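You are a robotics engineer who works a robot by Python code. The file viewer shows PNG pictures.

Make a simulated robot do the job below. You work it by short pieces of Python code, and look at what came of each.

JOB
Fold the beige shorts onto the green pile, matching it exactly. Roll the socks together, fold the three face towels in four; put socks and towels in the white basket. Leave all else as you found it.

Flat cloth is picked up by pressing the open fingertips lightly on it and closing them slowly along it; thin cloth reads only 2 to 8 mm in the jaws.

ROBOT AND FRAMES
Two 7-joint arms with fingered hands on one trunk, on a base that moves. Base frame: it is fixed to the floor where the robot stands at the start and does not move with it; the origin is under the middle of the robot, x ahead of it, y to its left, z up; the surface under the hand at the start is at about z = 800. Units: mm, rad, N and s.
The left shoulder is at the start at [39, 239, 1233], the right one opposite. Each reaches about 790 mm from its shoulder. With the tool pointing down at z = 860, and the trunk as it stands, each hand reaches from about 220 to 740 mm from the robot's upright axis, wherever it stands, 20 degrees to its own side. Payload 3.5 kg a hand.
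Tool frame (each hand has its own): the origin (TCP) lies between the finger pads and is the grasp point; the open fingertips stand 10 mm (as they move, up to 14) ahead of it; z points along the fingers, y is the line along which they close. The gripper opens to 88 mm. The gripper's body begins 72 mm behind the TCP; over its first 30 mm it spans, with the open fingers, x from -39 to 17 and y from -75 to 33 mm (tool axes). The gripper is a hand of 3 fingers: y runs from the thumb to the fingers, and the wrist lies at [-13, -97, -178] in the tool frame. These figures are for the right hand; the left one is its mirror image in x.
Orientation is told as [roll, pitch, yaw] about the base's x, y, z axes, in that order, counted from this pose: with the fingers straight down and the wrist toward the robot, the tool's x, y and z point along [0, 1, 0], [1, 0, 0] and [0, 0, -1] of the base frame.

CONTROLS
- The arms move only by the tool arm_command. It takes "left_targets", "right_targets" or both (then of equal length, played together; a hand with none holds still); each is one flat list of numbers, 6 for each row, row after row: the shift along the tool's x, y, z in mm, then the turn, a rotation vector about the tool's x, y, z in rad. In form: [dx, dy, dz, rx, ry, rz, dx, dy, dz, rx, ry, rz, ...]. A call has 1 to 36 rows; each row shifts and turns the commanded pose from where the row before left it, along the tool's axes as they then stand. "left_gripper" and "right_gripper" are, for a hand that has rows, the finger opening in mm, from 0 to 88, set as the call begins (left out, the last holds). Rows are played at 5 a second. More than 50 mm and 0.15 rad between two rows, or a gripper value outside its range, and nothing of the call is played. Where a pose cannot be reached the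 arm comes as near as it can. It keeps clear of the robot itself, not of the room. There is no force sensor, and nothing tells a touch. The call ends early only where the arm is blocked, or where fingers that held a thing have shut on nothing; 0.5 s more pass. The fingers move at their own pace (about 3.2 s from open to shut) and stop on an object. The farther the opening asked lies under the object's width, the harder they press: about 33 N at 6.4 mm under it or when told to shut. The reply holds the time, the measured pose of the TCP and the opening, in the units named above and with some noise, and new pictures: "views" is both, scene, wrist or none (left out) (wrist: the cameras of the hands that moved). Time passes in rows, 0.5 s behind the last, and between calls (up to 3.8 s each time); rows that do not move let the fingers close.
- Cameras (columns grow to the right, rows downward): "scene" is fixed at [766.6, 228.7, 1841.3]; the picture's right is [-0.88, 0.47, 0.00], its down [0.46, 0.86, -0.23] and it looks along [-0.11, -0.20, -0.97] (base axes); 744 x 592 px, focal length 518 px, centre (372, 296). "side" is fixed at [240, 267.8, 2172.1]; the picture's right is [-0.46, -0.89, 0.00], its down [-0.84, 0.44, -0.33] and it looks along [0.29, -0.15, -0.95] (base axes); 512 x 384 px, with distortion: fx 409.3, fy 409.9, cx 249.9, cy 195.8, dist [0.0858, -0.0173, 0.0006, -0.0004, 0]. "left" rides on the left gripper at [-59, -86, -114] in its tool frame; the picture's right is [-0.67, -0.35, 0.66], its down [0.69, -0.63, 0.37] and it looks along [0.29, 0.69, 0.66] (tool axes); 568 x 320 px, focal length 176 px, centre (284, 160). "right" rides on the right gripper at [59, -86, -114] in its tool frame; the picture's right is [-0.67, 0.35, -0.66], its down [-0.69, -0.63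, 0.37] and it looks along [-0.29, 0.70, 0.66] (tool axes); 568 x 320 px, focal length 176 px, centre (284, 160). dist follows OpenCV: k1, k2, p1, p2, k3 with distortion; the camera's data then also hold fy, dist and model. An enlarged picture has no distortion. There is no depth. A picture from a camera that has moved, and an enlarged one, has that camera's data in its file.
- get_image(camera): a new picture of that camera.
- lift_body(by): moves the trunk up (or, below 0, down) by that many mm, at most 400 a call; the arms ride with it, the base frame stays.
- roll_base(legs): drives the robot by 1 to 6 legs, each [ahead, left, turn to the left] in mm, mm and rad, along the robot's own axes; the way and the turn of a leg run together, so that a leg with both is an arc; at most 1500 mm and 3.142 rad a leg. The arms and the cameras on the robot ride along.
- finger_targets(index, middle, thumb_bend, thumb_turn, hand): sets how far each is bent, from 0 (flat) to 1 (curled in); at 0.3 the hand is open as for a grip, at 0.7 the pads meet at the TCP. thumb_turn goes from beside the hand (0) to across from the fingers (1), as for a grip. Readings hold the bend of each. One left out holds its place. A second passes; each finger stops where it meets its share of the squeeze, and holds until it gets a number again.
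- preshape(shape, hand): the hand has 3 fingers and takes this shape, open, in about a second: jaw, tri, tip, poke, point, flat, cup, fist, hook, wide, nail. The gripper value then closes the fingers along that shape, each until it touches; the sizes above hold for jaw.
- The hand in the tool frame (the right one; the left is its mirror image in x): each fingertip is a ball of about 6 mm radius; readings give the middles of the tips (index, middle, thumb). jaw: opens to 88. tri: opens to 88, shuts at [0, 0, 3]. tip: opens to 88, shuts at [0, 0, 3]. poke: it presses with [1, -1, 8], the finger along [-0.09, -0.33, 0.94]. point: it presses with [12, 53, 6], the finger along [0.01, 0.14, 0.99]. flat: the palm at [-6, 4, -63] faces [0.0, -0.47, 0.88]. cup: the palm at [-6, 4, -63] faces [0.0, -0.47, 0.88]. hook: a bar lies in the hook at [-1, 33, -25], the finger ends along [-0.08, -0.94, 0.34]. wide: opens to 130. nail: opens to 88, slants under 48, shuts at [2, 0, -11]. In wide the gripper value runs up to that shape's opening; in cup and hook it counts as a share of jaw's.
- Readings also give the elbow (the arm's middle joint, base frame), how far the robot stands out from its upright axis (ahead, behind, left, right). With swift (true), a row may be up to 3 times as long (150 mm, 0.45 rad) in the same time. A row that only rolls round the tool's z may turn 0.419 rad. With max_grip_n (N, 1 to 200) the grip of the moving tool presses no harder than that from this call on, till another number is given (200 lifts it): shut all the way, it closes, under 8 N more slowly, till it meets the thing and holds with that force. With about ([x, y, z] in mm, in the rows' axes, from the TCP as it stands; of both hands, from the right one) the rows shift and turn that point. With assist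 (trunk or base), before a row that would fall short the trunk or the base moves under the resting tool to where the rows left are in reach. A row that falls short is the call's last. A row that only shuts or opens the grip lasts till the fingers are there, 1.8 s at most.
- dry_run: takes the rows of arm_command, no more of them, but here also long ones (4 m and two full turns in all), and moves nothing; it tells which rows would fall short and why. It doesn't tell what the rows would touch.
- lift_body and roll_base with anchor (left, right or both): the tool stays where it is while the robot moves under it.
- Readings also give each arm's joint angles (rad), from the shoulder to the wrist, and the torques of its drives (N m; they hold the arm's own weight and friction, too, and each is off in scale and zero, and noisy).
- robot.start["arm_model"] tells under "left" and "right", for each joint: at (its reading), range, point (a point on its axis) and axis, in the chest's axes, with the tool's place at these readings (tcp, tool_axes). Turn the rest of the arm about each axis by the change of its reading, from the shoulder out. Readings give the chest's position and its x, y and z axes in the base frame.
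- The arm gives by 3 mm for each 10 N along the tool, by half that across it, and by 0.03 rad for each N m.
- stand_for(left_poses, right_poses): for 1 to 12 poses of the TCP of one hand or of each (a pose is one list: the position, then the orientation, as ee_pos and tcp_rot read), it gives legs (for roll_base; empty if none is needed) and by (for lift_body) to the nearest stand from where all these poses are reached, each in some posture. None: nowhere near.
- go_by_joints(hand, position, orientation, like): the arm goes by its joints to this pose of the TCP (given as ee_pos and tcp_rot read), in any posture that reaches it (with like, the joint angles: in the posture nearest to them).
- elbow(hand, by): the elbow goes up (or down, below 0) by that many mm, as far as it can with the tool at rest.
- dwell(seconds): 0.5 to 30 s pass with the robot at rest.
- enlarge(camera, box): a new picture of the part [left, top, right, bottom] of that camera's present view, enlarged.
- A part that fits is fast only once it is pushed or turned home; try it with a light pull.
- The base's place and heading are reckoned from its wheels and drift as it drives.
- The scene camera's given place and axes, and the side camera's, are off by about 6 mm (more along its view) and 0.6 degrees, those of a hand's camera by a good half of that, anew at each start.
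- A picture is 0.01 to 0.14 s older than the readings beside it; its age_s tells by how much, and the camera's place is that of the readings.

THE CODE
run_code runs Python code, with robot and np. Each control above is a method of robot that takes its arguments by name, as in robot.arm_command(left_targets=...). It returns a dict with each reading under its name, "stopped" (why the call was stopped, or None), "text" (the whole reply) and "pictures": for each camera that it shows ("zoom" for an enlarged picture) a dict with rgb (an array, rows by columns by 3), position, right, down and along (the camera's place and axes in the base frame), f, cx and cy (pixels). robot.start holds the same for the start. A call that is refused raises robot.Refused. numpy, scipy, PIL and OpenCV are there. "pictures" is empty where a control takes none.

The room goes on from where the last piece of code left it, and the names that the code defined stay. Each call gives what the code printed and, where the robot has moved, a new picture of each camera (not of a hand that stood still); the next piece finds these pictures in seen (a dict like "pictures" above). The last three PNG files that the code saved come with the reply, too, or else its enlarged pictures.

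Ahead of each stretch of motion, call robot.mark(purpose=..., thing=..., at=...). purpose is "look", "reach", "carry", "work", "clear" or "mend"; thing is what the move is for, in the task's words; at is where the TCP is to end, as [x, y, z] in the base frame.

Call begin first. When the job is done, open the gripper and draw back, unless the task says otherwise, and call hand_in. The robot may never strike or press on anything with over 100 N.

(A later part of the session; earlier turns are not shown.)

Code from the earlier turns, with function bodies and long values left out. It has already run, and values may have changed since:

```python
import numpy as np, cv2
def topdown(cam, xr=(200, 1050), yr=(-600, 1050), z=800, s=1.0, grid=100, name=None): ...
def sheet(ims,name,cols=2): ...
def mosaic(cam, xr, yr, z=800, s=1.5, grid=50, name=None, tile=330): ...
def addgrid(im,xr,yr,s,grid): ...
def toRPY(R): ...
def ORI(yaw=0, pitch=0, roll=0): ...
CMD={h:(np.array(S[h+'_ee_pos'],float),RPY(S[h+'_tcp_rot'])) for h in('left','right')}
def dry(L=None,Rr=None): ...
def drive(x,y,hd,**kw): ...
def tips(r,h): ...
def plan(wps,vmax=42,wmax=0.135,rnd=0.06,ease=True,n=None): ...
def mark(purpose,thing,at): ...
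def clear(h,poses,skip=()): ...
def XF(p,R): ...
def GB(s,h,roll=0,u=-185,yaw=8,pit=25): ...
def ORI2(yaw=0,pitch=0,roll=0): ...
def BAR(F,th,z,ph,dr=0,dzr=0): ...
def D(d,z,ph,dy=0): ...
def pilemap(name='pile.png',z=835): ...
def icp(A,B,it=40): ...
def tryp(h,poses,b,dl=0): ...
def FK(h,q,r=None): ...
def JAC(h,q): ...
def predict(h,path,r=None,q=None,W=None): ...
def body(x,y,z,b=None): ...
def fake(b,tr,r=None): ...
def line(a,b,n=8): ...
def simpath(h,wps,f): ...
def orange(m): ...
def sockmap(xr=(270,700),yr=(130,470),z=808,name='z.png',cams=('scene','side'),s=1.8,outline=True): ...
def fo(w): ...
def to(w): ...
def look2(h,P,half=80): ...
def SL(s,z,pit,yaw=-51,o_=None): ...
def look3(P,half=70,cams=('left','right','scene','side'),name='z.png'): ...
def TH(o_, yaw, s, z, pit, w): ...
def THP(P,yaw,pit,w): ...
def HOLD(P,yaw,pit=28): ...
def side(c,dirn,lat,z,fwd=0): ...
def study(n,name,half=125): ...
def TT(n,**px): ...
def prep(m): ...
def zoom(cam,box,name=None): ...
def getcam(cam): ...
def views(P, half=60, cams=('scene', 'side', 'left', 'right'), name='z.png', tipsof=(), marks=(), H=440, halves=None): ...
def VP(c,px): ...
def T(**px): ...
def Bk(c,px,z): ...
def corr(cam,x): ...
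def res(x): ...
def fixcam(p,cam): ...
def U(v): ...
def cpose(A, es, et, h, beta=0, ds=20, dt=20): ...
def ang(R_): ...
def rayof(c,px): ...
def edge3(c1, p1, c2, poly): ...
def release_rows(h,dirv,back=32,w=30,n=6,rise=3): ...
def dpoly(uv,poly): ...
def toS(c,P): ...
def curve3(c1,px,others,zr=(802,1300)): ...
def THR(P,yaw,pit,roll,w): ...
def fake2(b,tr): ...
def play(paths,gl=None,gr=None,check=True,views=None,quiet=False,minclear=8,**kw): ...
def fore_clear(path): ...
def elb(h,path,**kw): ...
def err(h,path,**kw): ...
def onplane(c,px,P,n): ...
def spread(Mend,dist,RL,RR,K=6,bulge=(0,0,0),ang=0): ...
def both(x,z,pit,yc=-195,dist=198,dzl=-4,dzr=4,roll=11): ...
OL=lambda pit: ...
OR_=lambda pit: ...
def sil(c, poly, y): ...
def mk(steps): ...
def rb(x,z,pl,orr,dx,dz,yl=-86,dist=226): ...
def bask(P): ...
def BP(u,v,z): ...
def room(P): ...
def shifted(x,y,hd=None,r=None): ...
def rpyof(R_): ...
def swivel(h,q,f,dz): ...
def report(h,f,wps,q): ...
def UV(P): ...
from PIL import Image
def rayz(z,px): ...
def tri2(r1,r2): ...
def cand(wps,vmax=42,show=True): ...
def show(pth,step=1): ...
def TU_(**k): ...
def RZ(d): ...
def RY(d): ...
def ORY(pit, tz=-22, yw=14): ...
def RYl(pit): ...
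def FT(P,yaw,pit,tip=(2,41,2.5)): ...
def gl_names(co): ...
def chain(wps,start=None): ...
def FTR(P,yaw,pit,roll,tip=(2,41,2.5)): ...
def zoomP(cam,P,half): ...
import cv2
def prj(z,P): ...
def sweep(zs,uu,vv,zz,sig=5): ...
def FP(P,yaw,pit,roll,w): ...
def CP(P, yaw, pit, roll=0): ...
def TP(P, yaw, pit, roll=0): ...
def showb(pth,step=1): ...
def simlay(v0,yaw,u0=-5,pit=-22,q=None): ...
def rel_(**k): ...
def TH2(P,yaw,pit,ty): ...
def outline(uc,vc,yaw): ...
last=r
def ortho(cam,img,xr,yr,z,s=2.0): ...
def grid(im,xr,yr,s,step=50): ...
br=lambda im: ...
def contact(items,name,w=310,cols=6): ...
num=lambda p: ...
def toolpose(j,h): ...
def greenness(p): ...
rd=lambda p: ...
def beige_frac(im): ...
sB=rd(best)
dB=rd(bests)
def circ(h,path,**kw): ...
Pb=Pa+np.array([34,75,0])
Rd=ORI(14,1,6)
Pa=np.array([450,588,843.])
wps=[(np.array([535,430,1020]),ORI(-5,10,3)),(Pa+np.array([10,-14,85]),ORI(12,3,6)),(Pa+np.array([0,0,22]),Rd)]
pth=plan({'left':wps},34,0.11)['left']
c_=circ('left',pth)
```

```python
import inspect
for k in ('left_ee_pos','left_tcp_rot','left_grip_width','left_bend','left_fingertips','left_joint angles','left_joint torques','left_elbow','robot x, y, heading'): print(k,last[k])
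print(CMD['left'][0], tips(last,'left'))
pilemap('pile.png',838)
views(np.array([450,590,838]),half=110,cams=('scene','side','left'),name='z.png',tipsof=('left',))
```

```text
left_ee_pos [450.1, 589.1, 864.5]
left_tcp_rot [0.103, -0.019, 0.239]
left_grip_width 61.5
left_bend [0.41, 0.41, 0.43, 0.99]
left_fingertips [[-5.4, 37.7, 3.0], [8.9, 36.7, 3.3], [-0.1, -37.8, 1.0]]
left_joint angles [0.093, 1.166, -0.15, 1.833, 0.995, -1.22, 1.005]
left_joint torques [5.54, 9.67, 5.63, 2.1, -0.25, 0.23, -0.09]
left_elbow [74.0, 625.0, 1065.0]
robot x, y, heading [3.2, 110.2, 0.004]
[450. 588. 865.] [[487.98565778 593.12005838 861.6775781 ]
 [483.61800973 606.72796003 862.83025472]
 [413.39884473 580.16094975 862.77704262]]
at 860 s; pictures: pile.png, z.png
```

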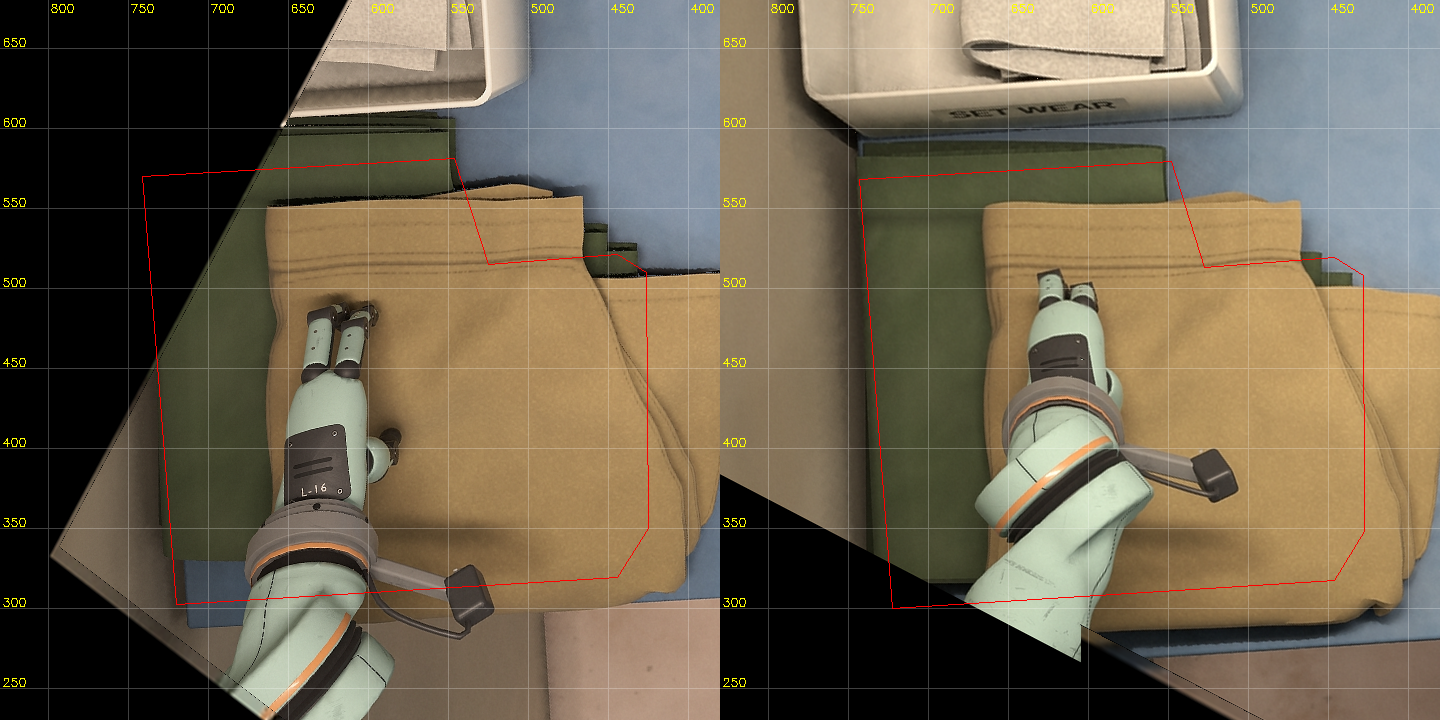

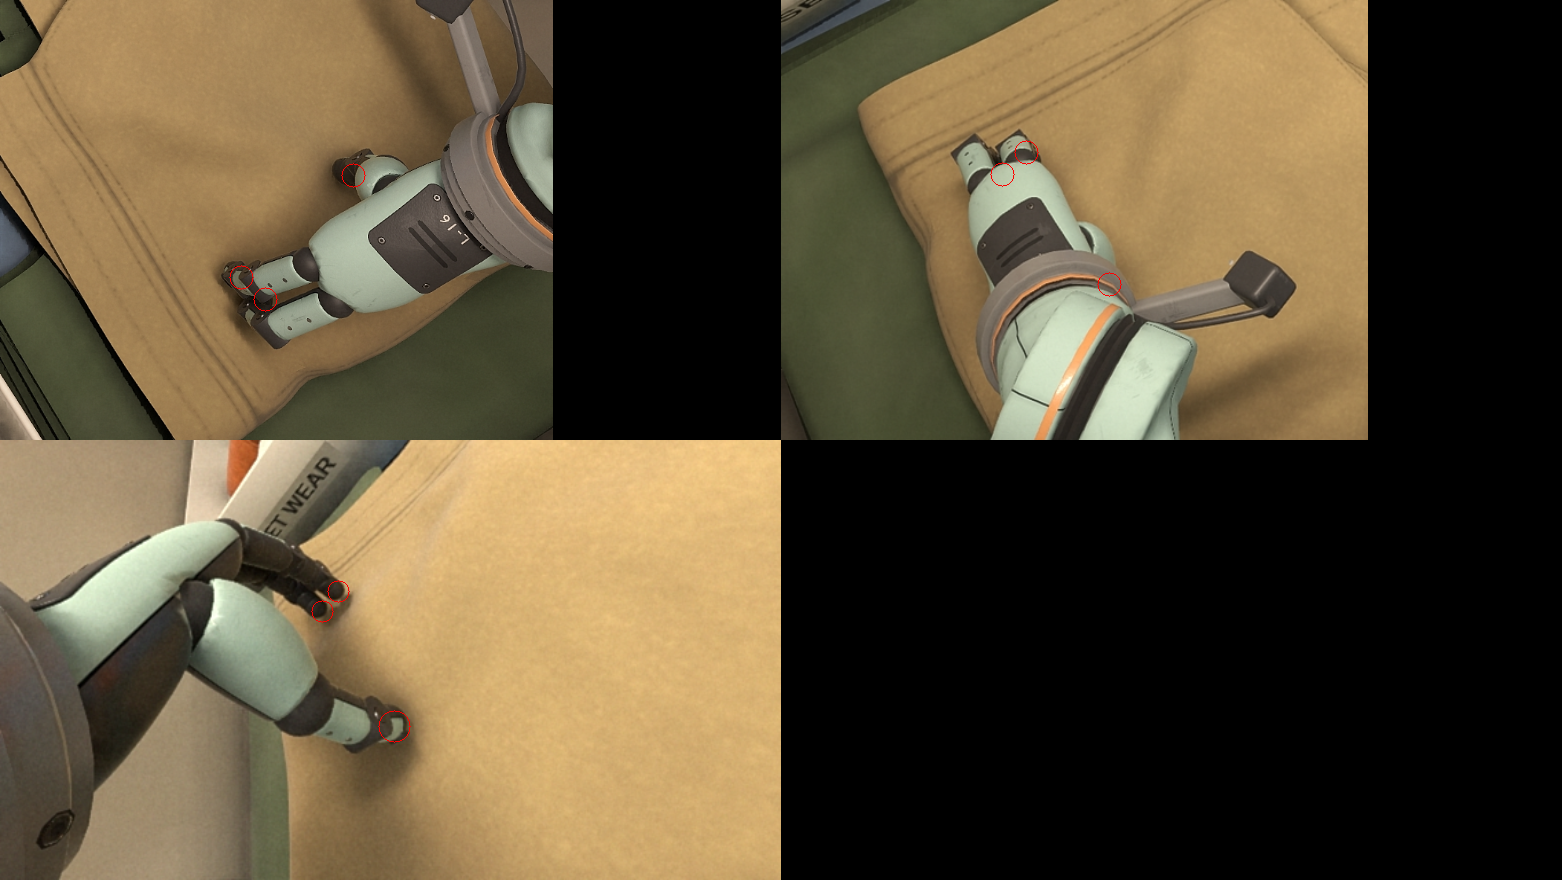

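```python
mark('mend','beige shorts',[450,588,840])
p=plan({'left':[(np.array([450,588,840.]),Rd)]},vmax=9)['left']
print(len(p),circ('left',p),err('left',p))
r=play({'left':p})
def st():
    print('pos',last['left_ee_pos'],'err',np.round(np.array(last['left_ee_pos'])-CMD['left'][0],1),'w',last['left_grip_width'],'bend',last['left_bend'],'tq',last['left_joint torques'],'elb',last['left_elbow'],'stopped',last['stopped'])
    print(np.round(tips(last,'left'),1).tolist())
st()
views(np.array([450,590,838]),half=110,cams=('scene','side','left'),name='z.png',tipsof=())
```

```text
5 ({'wall': 27, 'low': 43}, 'joint margin', [1.26, 1.41, 2.38, 0.69, 1.88, 1.63, 1.99]) 0.1
t 861.3 stopped None base [3.2, 110.2, 0.004] chest [-0.9, 108.4, 1191.1]
left [451.1, 587.1, 847.6] err [ 1.1 -0.9  7.6] rpy [ 6.1 -0.9 13.8] w 64.6 elbow [76.0, 620.0, 1054.0] tips [[-5.4, 37.7, 3.0], [9.9, 38.1, 3.3], [0.9, -38.3, 3.2]]
pos [451.1, 587.1, 847.6] err [ 1.1 -0.9  7.6] w 64.6 bend [0.41, 0.41, 0.4, 1.0] tq [-0.16, 5.11, -1.6, -0.88, 0.87, -0.49, -0.23] elb [76.0, 620.0, 1054.0] stopped None
[[489.0, 591.2, 844.6], [485.7, 606.1, 846.0], [413.7, 579.2, 843.9]]
at 861 s; pictures: scene, left, side, z.png
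```

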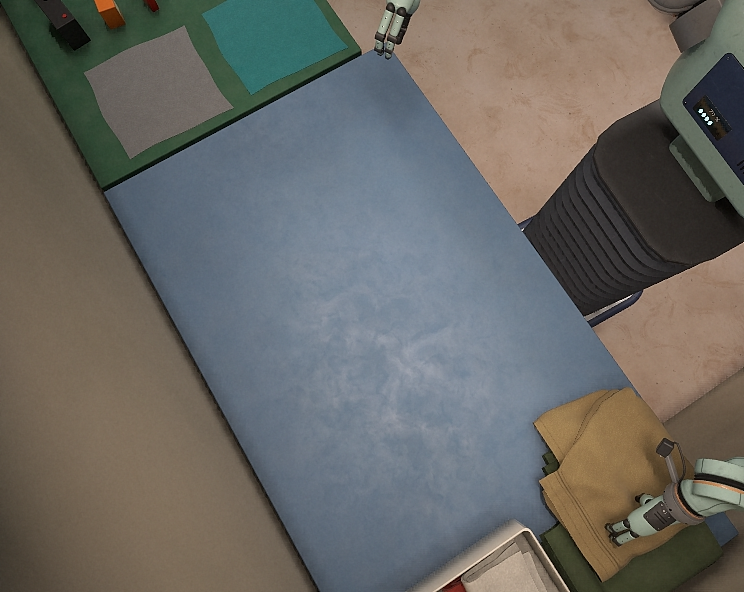

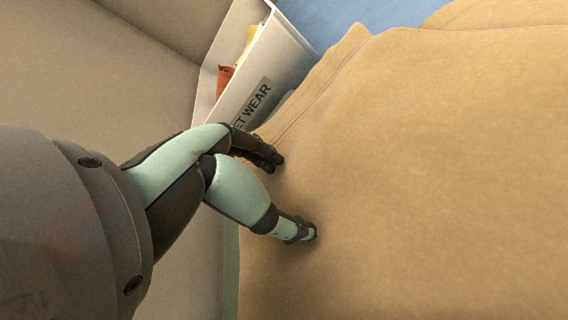

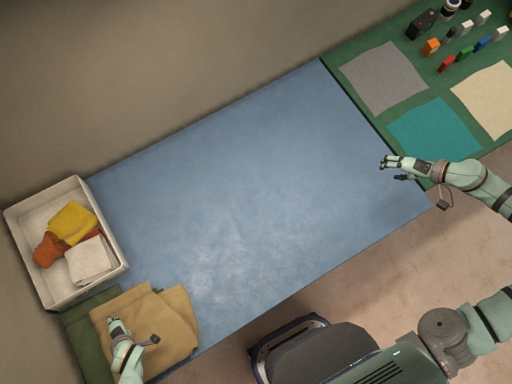

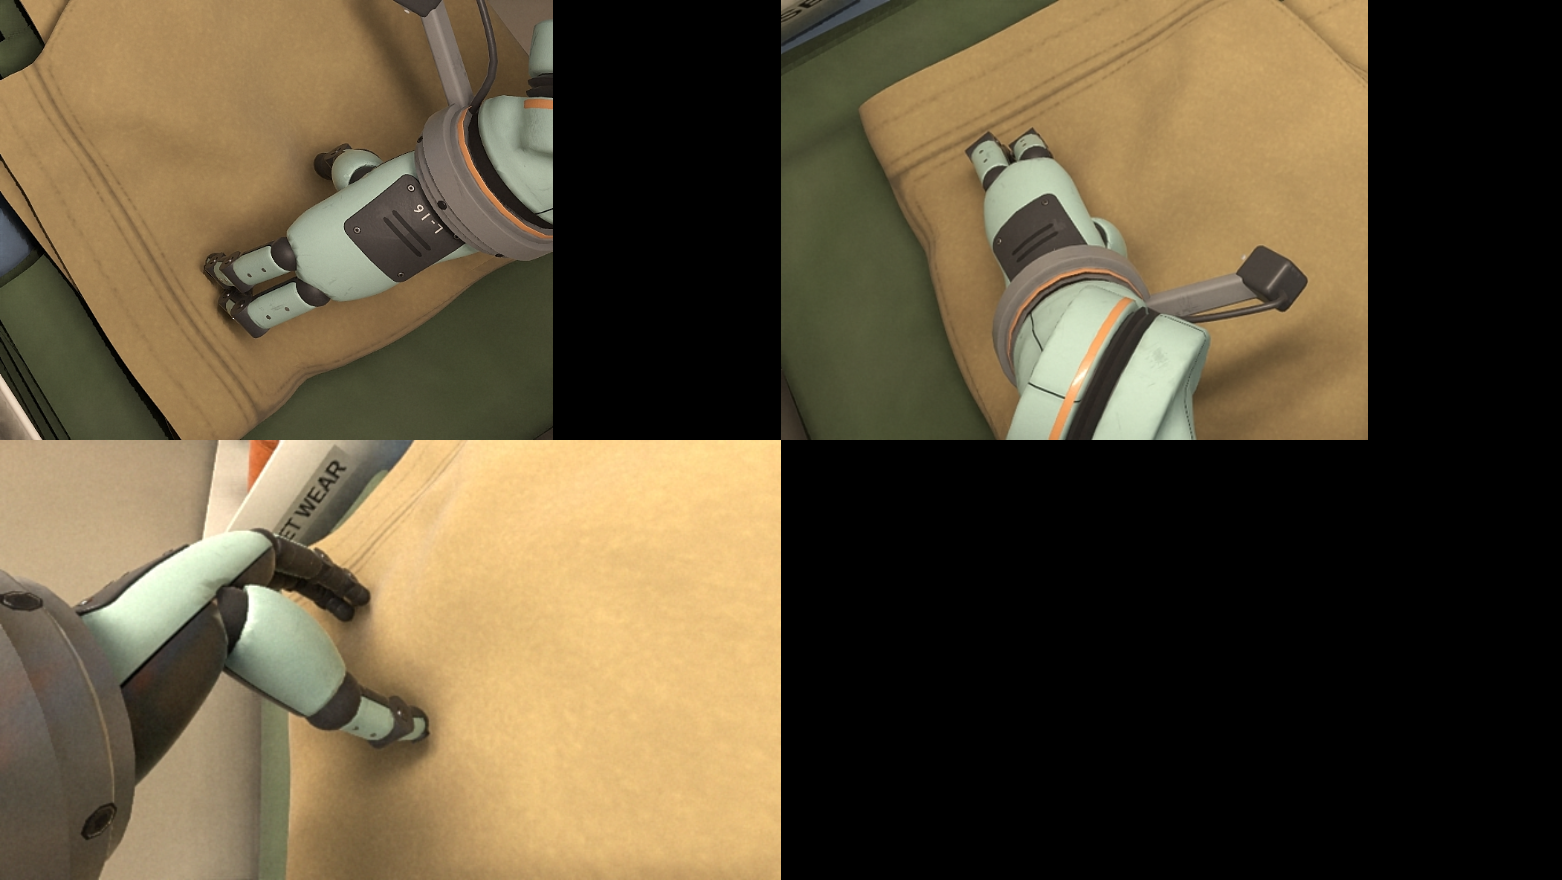

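```python
def snap():
    return {c:robot.get_image(camera=c)['pictures'][c] for c in ('scene','side')}
S_a=snap()
dirn=np.array([0.41,0.912,0])
P0s=np.array([450,588,845.])
path=[(np.array([450,588,843.]),Rd),(P0s+dirn*2,Rd)]+[(P0s+dirn*d,Rd) for d in (6,11,16,20,22)]
print(circ('left',path),err('left',path))
mark('mend','beige shorts',(P0s+dirn*82).round().tolist())
r=play({'left':path}); st()
pilemap('pile.png',838)
views(np.array([450,590,838]),half=110,cams=('scene','side','left'),name='z.png',tipsof=())
```

```text
({'wall': 32, 'low': 45}, 'joint margin', [1.26, 1.44, 2.38, 0.74, 1.89, 1.68, 2.02]) 0.1
t 863.2 stopped None base [3.2, 110.1, 0.004] chest [-0.6, 108.5, 1190.9]
left [459.3, 605.8, 848.1] err [ 0.3 -2.3  3.1] rpy [ 5.8 -0.8 13.7] w 61.5 elbow [82.0, 621.0, 1059.0] tips [[-5.1, 32.6, 2.9], [8.0, 34.0, 2.8], [-2.8, -40.4, 2.8]]
pos [459.3, 605.8, 848.1] err [ 0.3 -2.3  3.1] w 61.5 bend [0.45, 0.44, 0.4, 0.97] tq [4.12, 8.84, 3.39, -0.57, -0.67, -0.36, -0.35] elb [82.0, 621.0, 1059.0] stopped None
[[492.1, 608.9, 845.2], [490.4, 621.9, 846.6], [420.7, 593.8, 844.5]]
at 863 s; pictures: scene, left, side, pile.png, z.png
```

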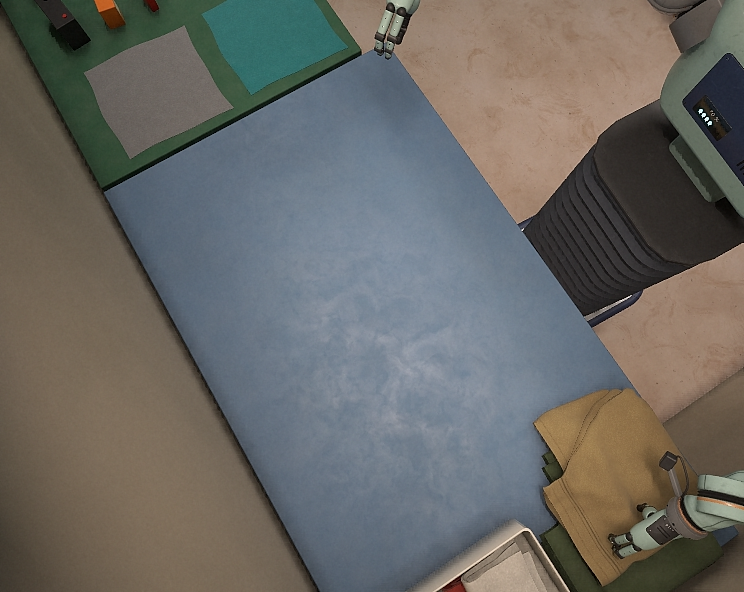

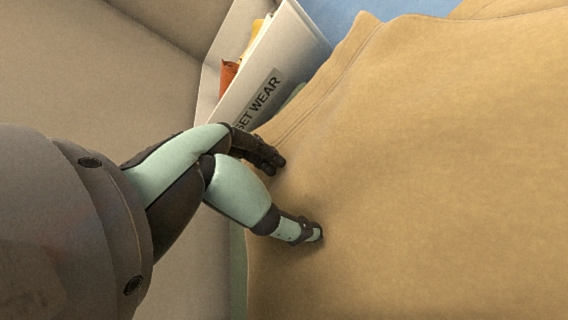

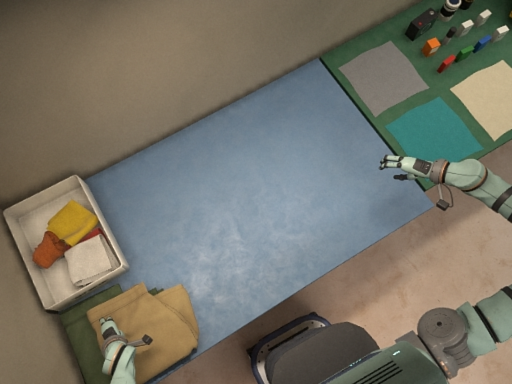

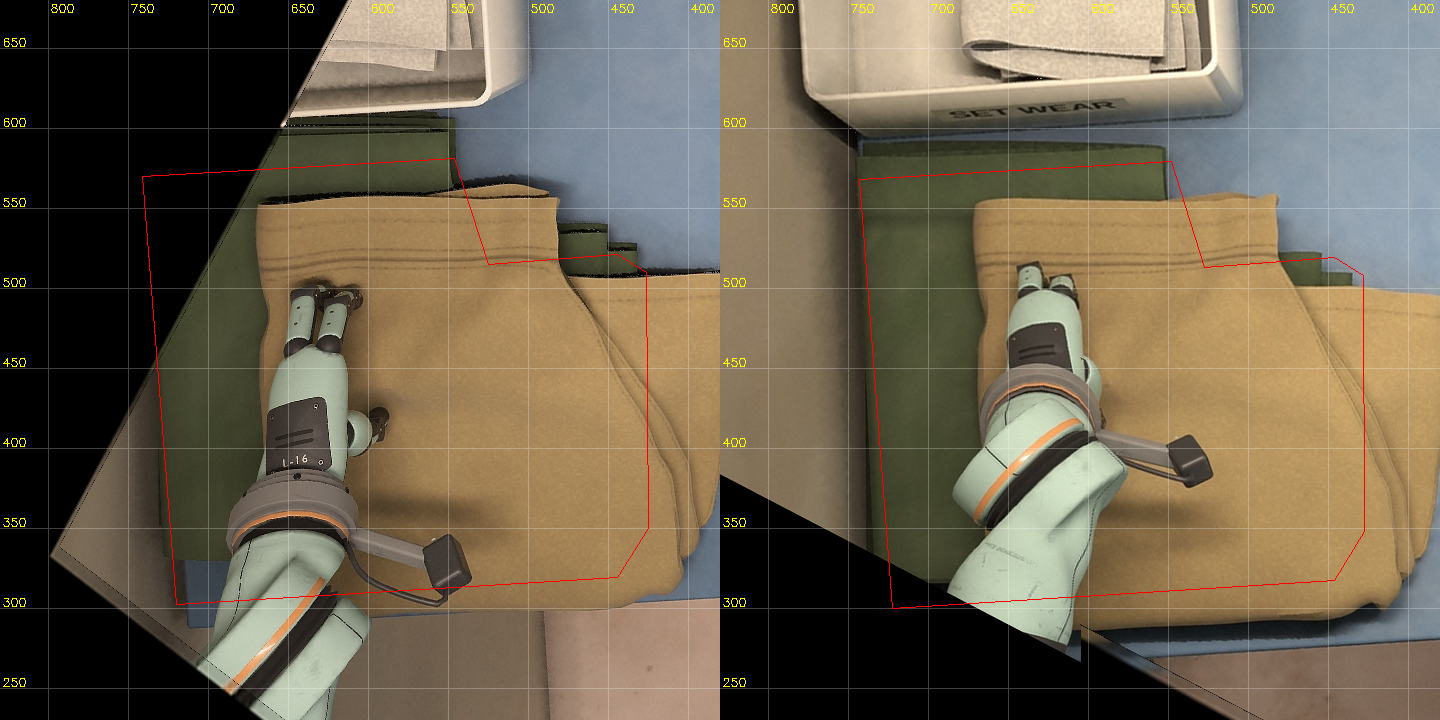

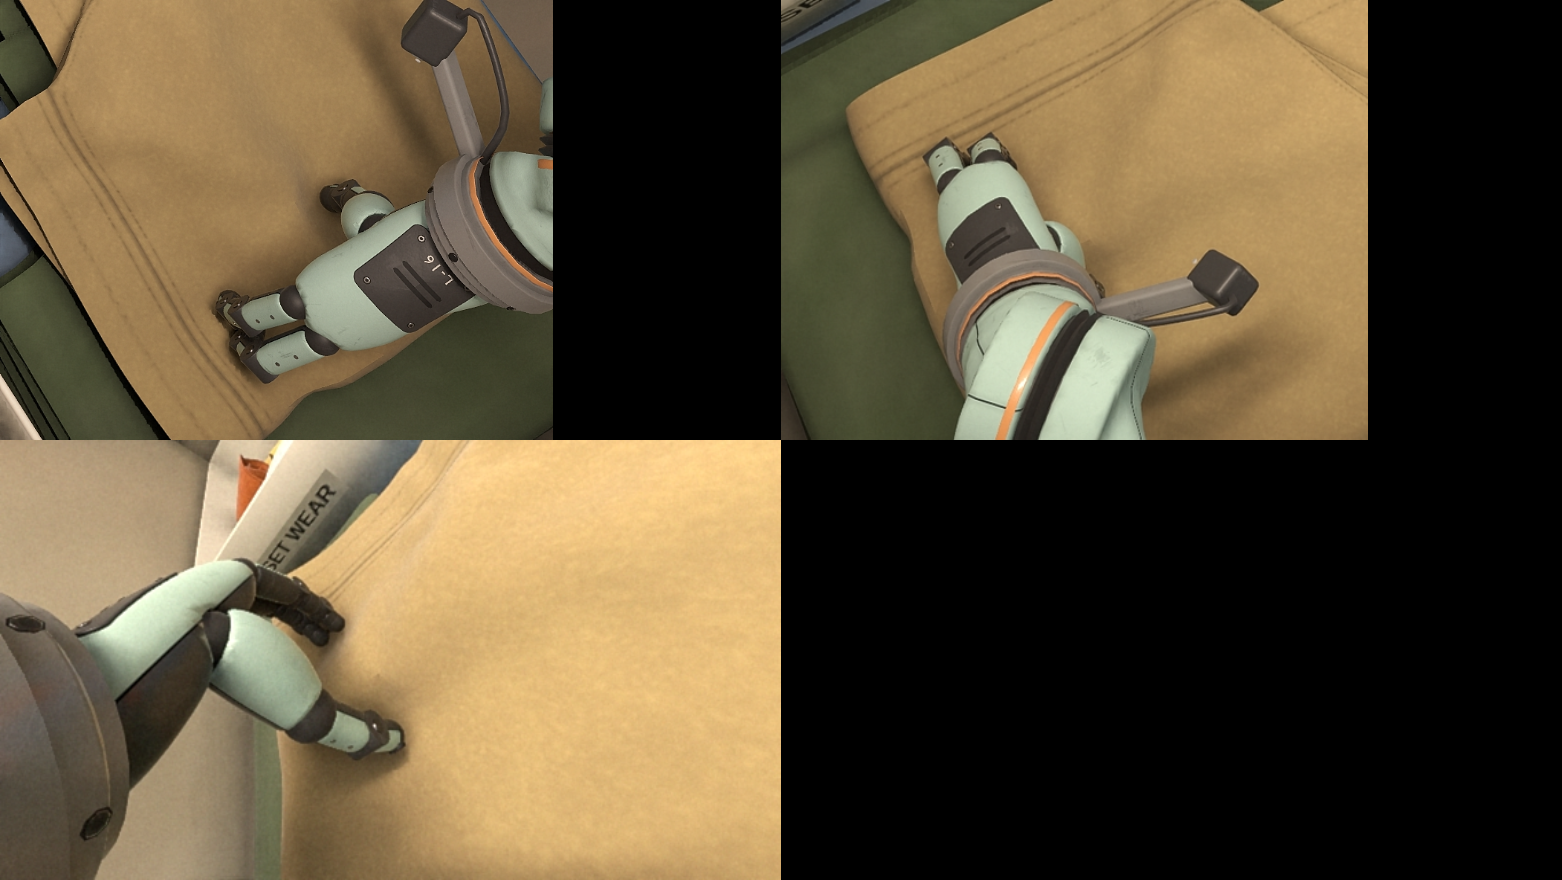

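```python
S_b=snap()
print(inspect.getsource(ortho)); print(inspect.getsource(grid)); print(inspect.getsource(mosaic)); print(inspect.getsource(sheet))
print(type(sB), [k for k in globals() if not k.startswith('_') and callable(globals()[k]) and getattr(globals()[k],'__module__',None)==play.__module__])
```

```text
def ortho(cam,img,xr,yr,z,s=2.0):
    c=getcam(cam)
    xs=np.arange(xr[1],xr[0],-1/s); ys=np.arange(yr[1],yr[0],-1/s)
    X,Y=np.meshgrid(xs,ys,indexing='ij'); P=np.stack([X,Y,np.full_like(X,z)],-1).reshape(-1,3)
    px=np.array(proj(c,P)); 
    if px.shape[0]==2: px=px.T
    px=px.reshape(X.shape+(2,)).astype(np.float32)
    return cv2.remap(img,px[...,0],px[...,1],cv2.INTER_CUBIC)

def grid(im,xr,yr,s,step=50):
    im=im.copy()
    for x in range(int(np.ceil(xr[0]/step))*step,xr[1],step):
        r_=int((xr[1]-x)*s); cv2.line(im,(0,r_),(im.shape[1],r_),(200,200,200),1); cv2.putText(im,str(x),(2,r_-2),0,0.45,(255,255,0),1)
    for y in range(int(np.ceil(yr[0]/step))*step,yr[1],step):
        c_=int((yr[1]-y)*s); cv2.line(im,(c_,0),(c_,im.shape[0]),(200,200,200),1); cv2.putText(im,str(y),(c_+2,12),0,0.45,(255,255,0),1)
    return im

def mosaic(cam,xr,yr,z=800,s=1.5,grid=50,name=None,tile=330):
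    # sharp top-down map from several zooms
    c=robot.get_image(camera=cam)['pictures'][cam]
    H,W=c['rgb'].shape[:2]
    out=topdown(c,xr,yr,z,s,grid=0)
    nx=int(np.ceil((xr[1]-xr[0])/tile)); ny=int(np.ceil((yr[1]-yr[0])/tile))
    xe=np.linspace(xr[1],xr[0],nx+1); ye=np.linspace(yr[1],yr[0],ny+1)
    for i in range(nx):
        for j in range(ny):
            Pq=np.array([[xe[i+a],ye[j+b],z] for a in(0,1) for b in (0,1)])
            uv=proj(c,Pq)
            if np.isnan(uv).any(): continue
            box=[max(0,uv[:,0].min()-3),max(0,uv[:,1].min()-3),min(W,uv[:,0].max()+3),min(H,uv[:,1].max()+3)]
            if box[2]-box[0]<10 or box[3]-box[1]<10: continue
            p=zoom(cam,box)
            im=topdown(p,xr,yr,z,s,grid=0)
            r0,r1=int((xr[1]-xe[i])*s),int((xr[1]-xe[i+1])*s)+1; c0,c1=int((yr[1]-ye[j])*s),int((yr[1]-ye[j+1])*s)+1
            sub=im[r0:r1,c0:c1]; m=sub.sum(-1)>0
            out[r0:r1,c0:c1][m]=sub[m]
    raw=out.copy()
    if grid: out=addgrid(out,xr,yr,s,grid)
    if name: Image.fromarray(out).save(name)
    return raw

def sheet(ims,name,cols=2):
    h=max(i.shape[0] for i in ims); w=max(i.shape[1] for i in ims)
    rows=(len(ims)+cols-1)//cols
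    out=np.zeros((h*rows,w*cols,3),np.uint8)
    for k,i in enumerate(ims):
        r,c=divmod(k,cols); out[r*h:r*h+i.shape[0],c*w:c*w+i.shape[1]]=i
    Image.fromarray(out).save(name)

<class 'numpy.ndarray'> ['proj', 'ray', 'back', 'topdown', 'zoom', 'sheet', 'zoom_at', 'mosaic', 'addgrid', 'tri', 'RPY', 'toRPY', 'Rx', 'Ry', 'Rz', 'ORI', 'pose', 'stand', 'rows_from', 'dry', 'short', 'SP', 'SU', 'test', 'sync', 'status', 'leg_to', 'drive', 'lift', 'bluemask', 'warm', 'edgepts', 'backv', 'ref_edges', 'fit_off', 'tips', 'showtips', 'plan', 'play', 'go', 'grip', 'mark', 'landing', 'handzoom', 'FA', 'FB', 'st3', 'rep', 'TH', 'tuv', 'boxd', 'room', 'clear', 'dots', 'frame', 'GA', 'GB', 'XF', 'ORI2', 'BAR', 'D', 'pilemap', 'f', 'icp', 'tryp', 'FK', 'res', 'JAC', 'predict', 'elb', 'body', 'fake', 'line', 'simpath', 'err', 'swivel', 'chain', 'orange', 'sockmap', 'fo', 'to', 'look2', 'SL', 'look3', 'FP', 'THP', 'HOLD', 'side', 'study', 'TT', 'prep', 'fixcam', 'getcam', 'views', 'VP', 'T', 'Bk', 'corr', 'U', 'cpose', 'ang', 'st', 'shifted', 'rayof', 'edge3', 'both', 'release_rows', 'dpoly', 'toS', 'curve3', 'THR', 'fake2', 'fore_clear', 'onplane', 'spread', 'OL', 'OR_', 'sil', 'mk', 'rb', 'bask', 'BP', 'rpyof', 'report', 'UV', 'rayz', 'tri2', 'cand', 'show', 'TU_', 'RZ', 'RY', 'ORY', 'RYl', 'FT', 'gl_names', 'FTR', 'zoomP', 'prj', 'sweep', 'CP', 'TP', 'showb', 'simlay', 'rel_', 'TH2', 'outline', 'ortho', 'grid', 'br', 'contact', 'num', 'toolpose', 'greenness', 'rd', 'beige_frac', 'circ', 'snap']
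at 863 s; pictures: none, as the robot has not moved
```

```python
xr,yr=(260,630),(350,780); s=1.6
ims=[]
for cam,imgs in (('scene',[sB,S_a['scene']['rgb'],S_b['scene']['rgb']]),('side',[dB,S_a['side']['rgb'],S_b['side']['rgb']])):
    for im in imgs: ims.append(grid(ortho(cam,im,xr,yr,835,s),xr,yr,s))
sheet(ims,'cmp.png',cols=3)
m=mosaic('scene',(270,600),(350,620),z=832,s=3.5,grid=0); m2=mosaic('side',(270,600),(350,620),z=832,s=3.5,grid=0)
sheet([addgrid(m,(270,600),(350,620),3.5,50),addgrid(m2,(270,600),(350,620),3.5,50)],'z.png')
```

```text
at 863 s; pictures: z.png
```

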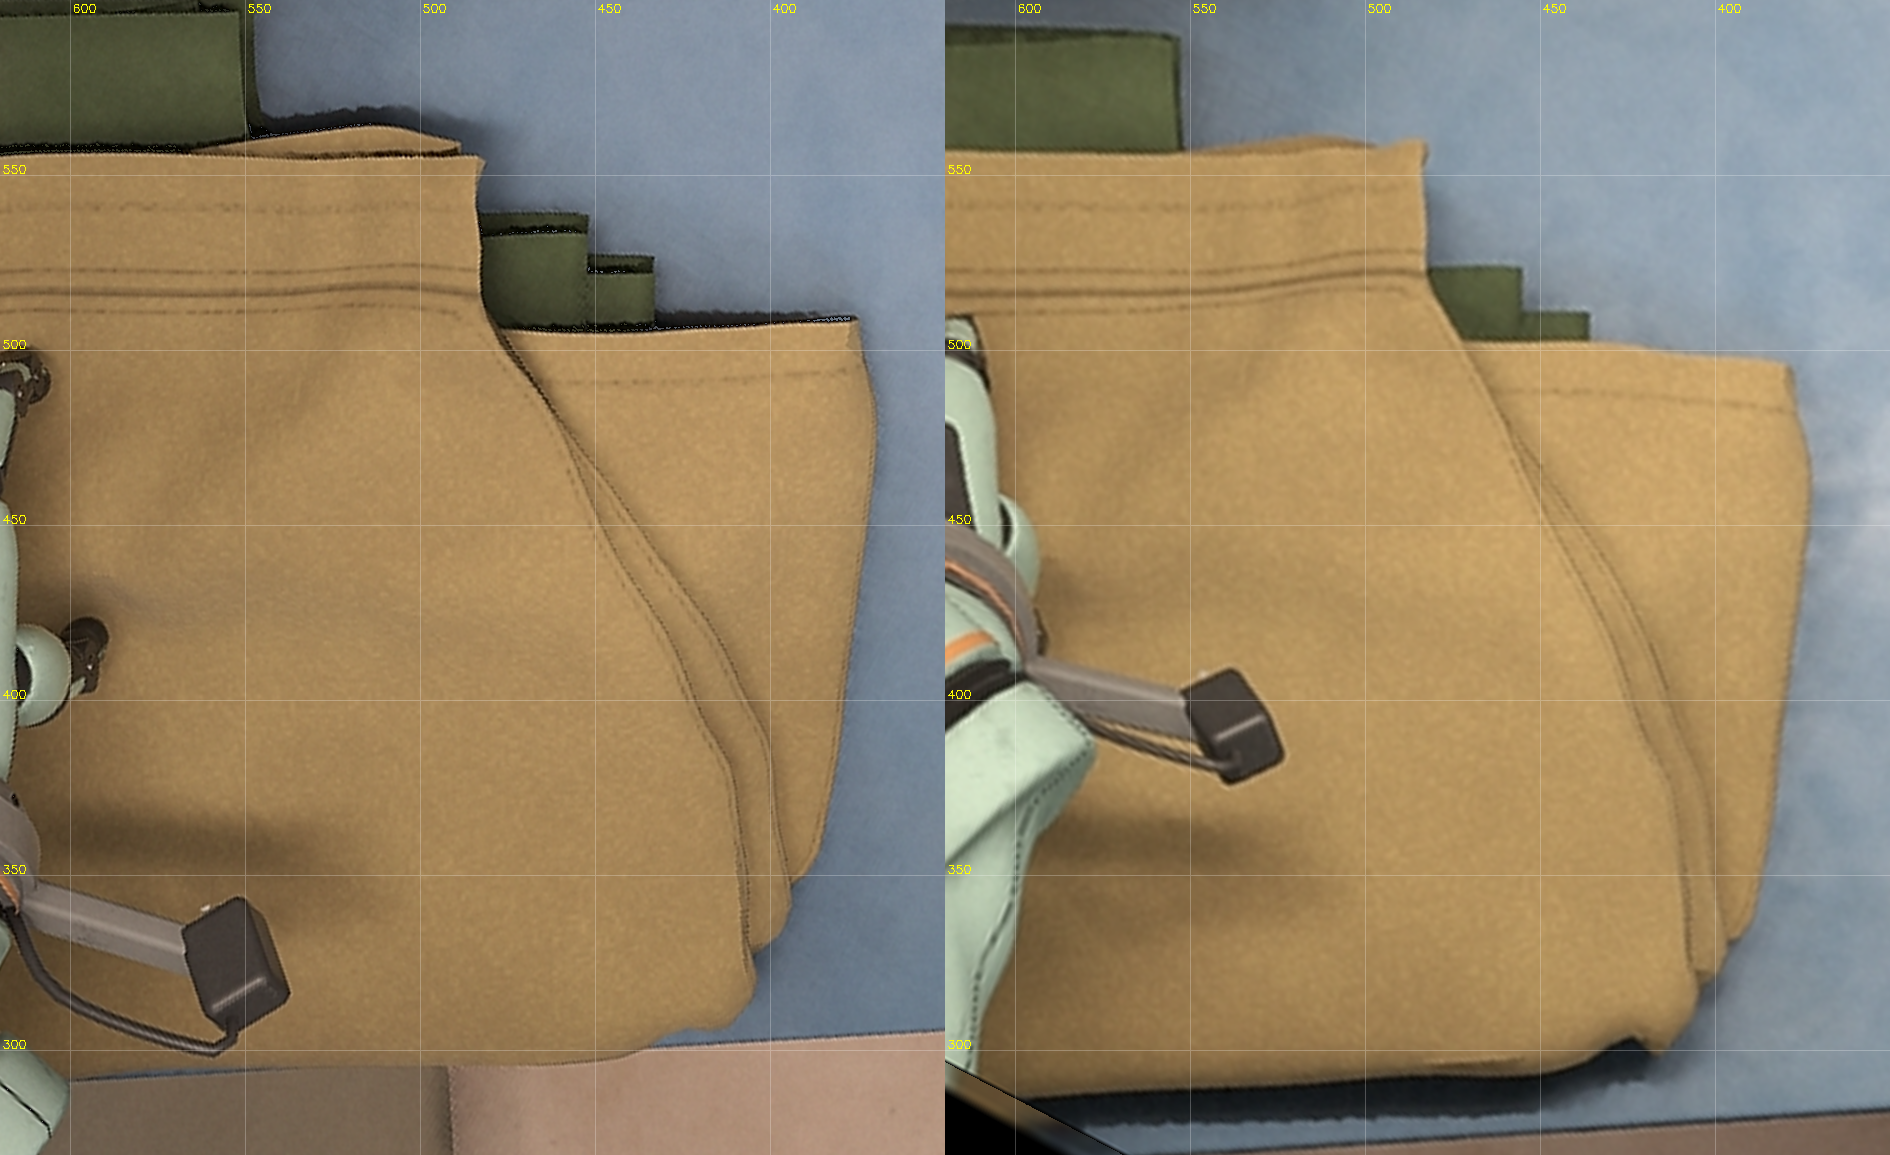

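View /tmp/cmp.png

```text
The path /tmp/cmp.png does not exist. Please provide a valid path.
```

```python
sheet(ims,'cmp2.png',cols=3)
```

```text
at 863 s; pictures: none, as the robot has not moved
```

```python
print(len(ims),[i.shape for i in ims])
o=np.vstack([np.hstack(ims[:3]),np.hstack(ims[3:6])]); o=cv2.resize(o,None,fx=0.9,fy=0.9,interpolation=cv2.INTER_AREA)
Image.fromarray(o).save('z.png')
```

```text
6 [(592, 688, 3), (592, 688, 3), (592, 688, 3), (592, 688, 3), (592, 688, 3), (592, 688, 3)]
at 863 s; pictures: z.png
```

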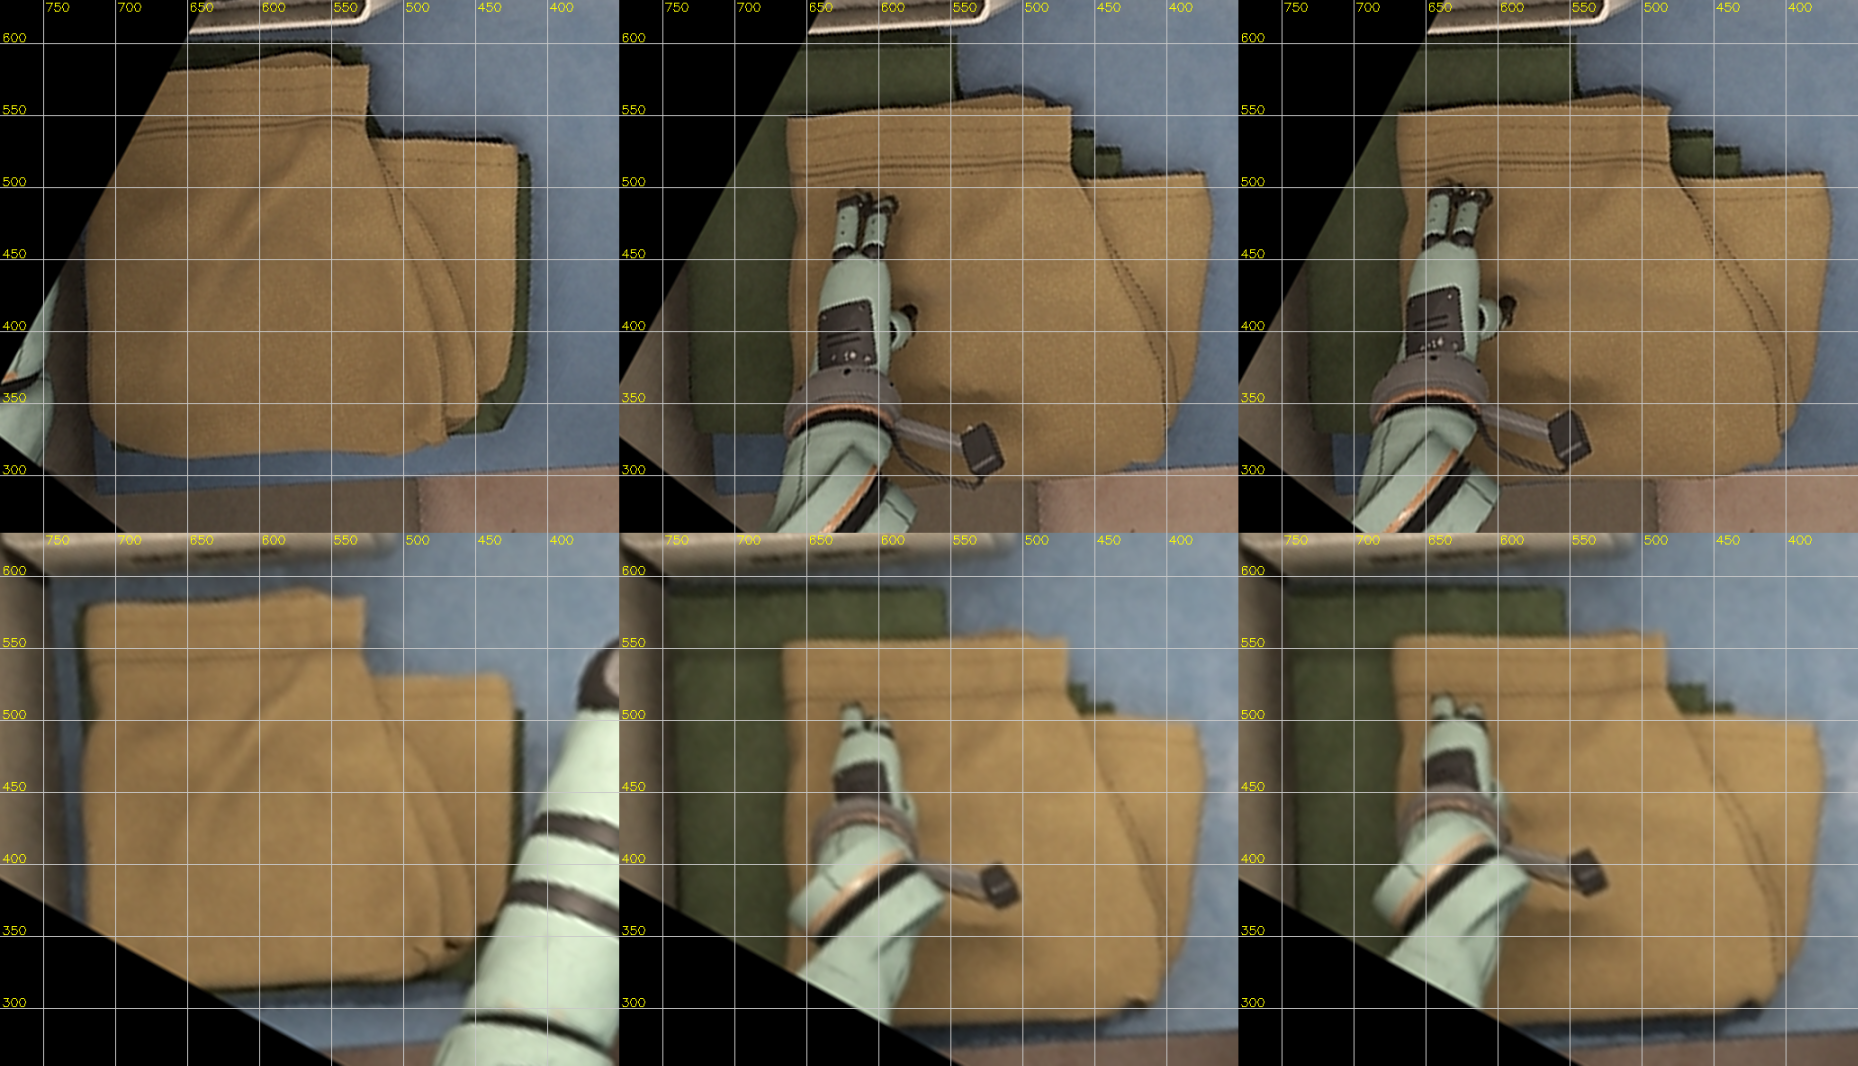

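```python
print(last['stands out'], last['trunk travel left (down, up)'], last['right_joint angles'], last['right_elbow'], CMD['right'][0], toRPY(CMD['right'][1]))
print(robot.start['arm_model']['left']['range'],robot.start['arm_model']['right']['range'])
```

```text
[520.0, 250.0, 580.0, 590.0] [-267.0, 187.0] [0.904, 2.025, -1.077, 1.918, -0.244, 0.494, 1.707] [60.0, -408.0, 1306.0] [ 462.4 -291.5 1097.8] [ 0.002 -0.436  0.595]
[[-1.15192, 2.96706], [-0.40143, 2.56563], [-2.56563, 2.56563], [0.03491, 2.51327], [-2.86234, 2.86234], [-2.86234, 2.86234], [-3.00197, 3.00197]] [[-1.15192, 2.96706], [-0.40143, 2.56563], [-2.56563, 2.56563], [0.03491, 2.51327], [-2.86234, 2.86234], [-2.86234, 2.86234], [-3.00197, 3.00197]]
at 863 s; pictures: none, as the robot has not moved
```

```python
for n in ('sL','sR','roL','roR','OBST','SPH','BASE'):
    print(n,globals().get(n))
o=predict('left',[CMD['left']])[0][1]; print([np.round(x).tolist() for x in o]); print(np.linalg.norm(o[3]-o[1]),np.linalg.norm(o[5]-o[3]))
a=robot.get_image(camera='scene')['pictures']['scene']; b=robot.get_image(camera='side')['pictures']['side']
m=[addgrid(topdown(c,(-700,500),(-500,900),0,0.6,grid=0),(-700,500),(-500,900),0.6,100) for c in (a,b)]
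sheet(m,'z.png')
```

```text
sL -43
sR -217
roL 13
roR 13
OBST {}
SPH {'cam': ((59, -86, -114), 22), 'wrist': ((-13, -97, -178), 55), 'ring': ((-11, -58, -128), 45), 'palm': ((-11, -20, -85), 30), 'knuckle': ((-10, 25, -60), 15), 'thumb': ((0, -45, -45), 14), 'thumbbase': ((-8, -55, -80), 20)}
BASE [3.200e+00 1.102e+02 4.000e-03]
[[36.0, 282.0, 1189.0], [38.0, 349.0, 1189.0], [43.0, 431.0, 1150.0], [81.0, 618.0, 1056.0], [175.0, 623.0, 1037.0], [363.0, 578.0, 1021.0], [395.0, 591.0, 978.0]]
302.5194813133608 287.32366362657626
at 863 s; pictures: z.png
```

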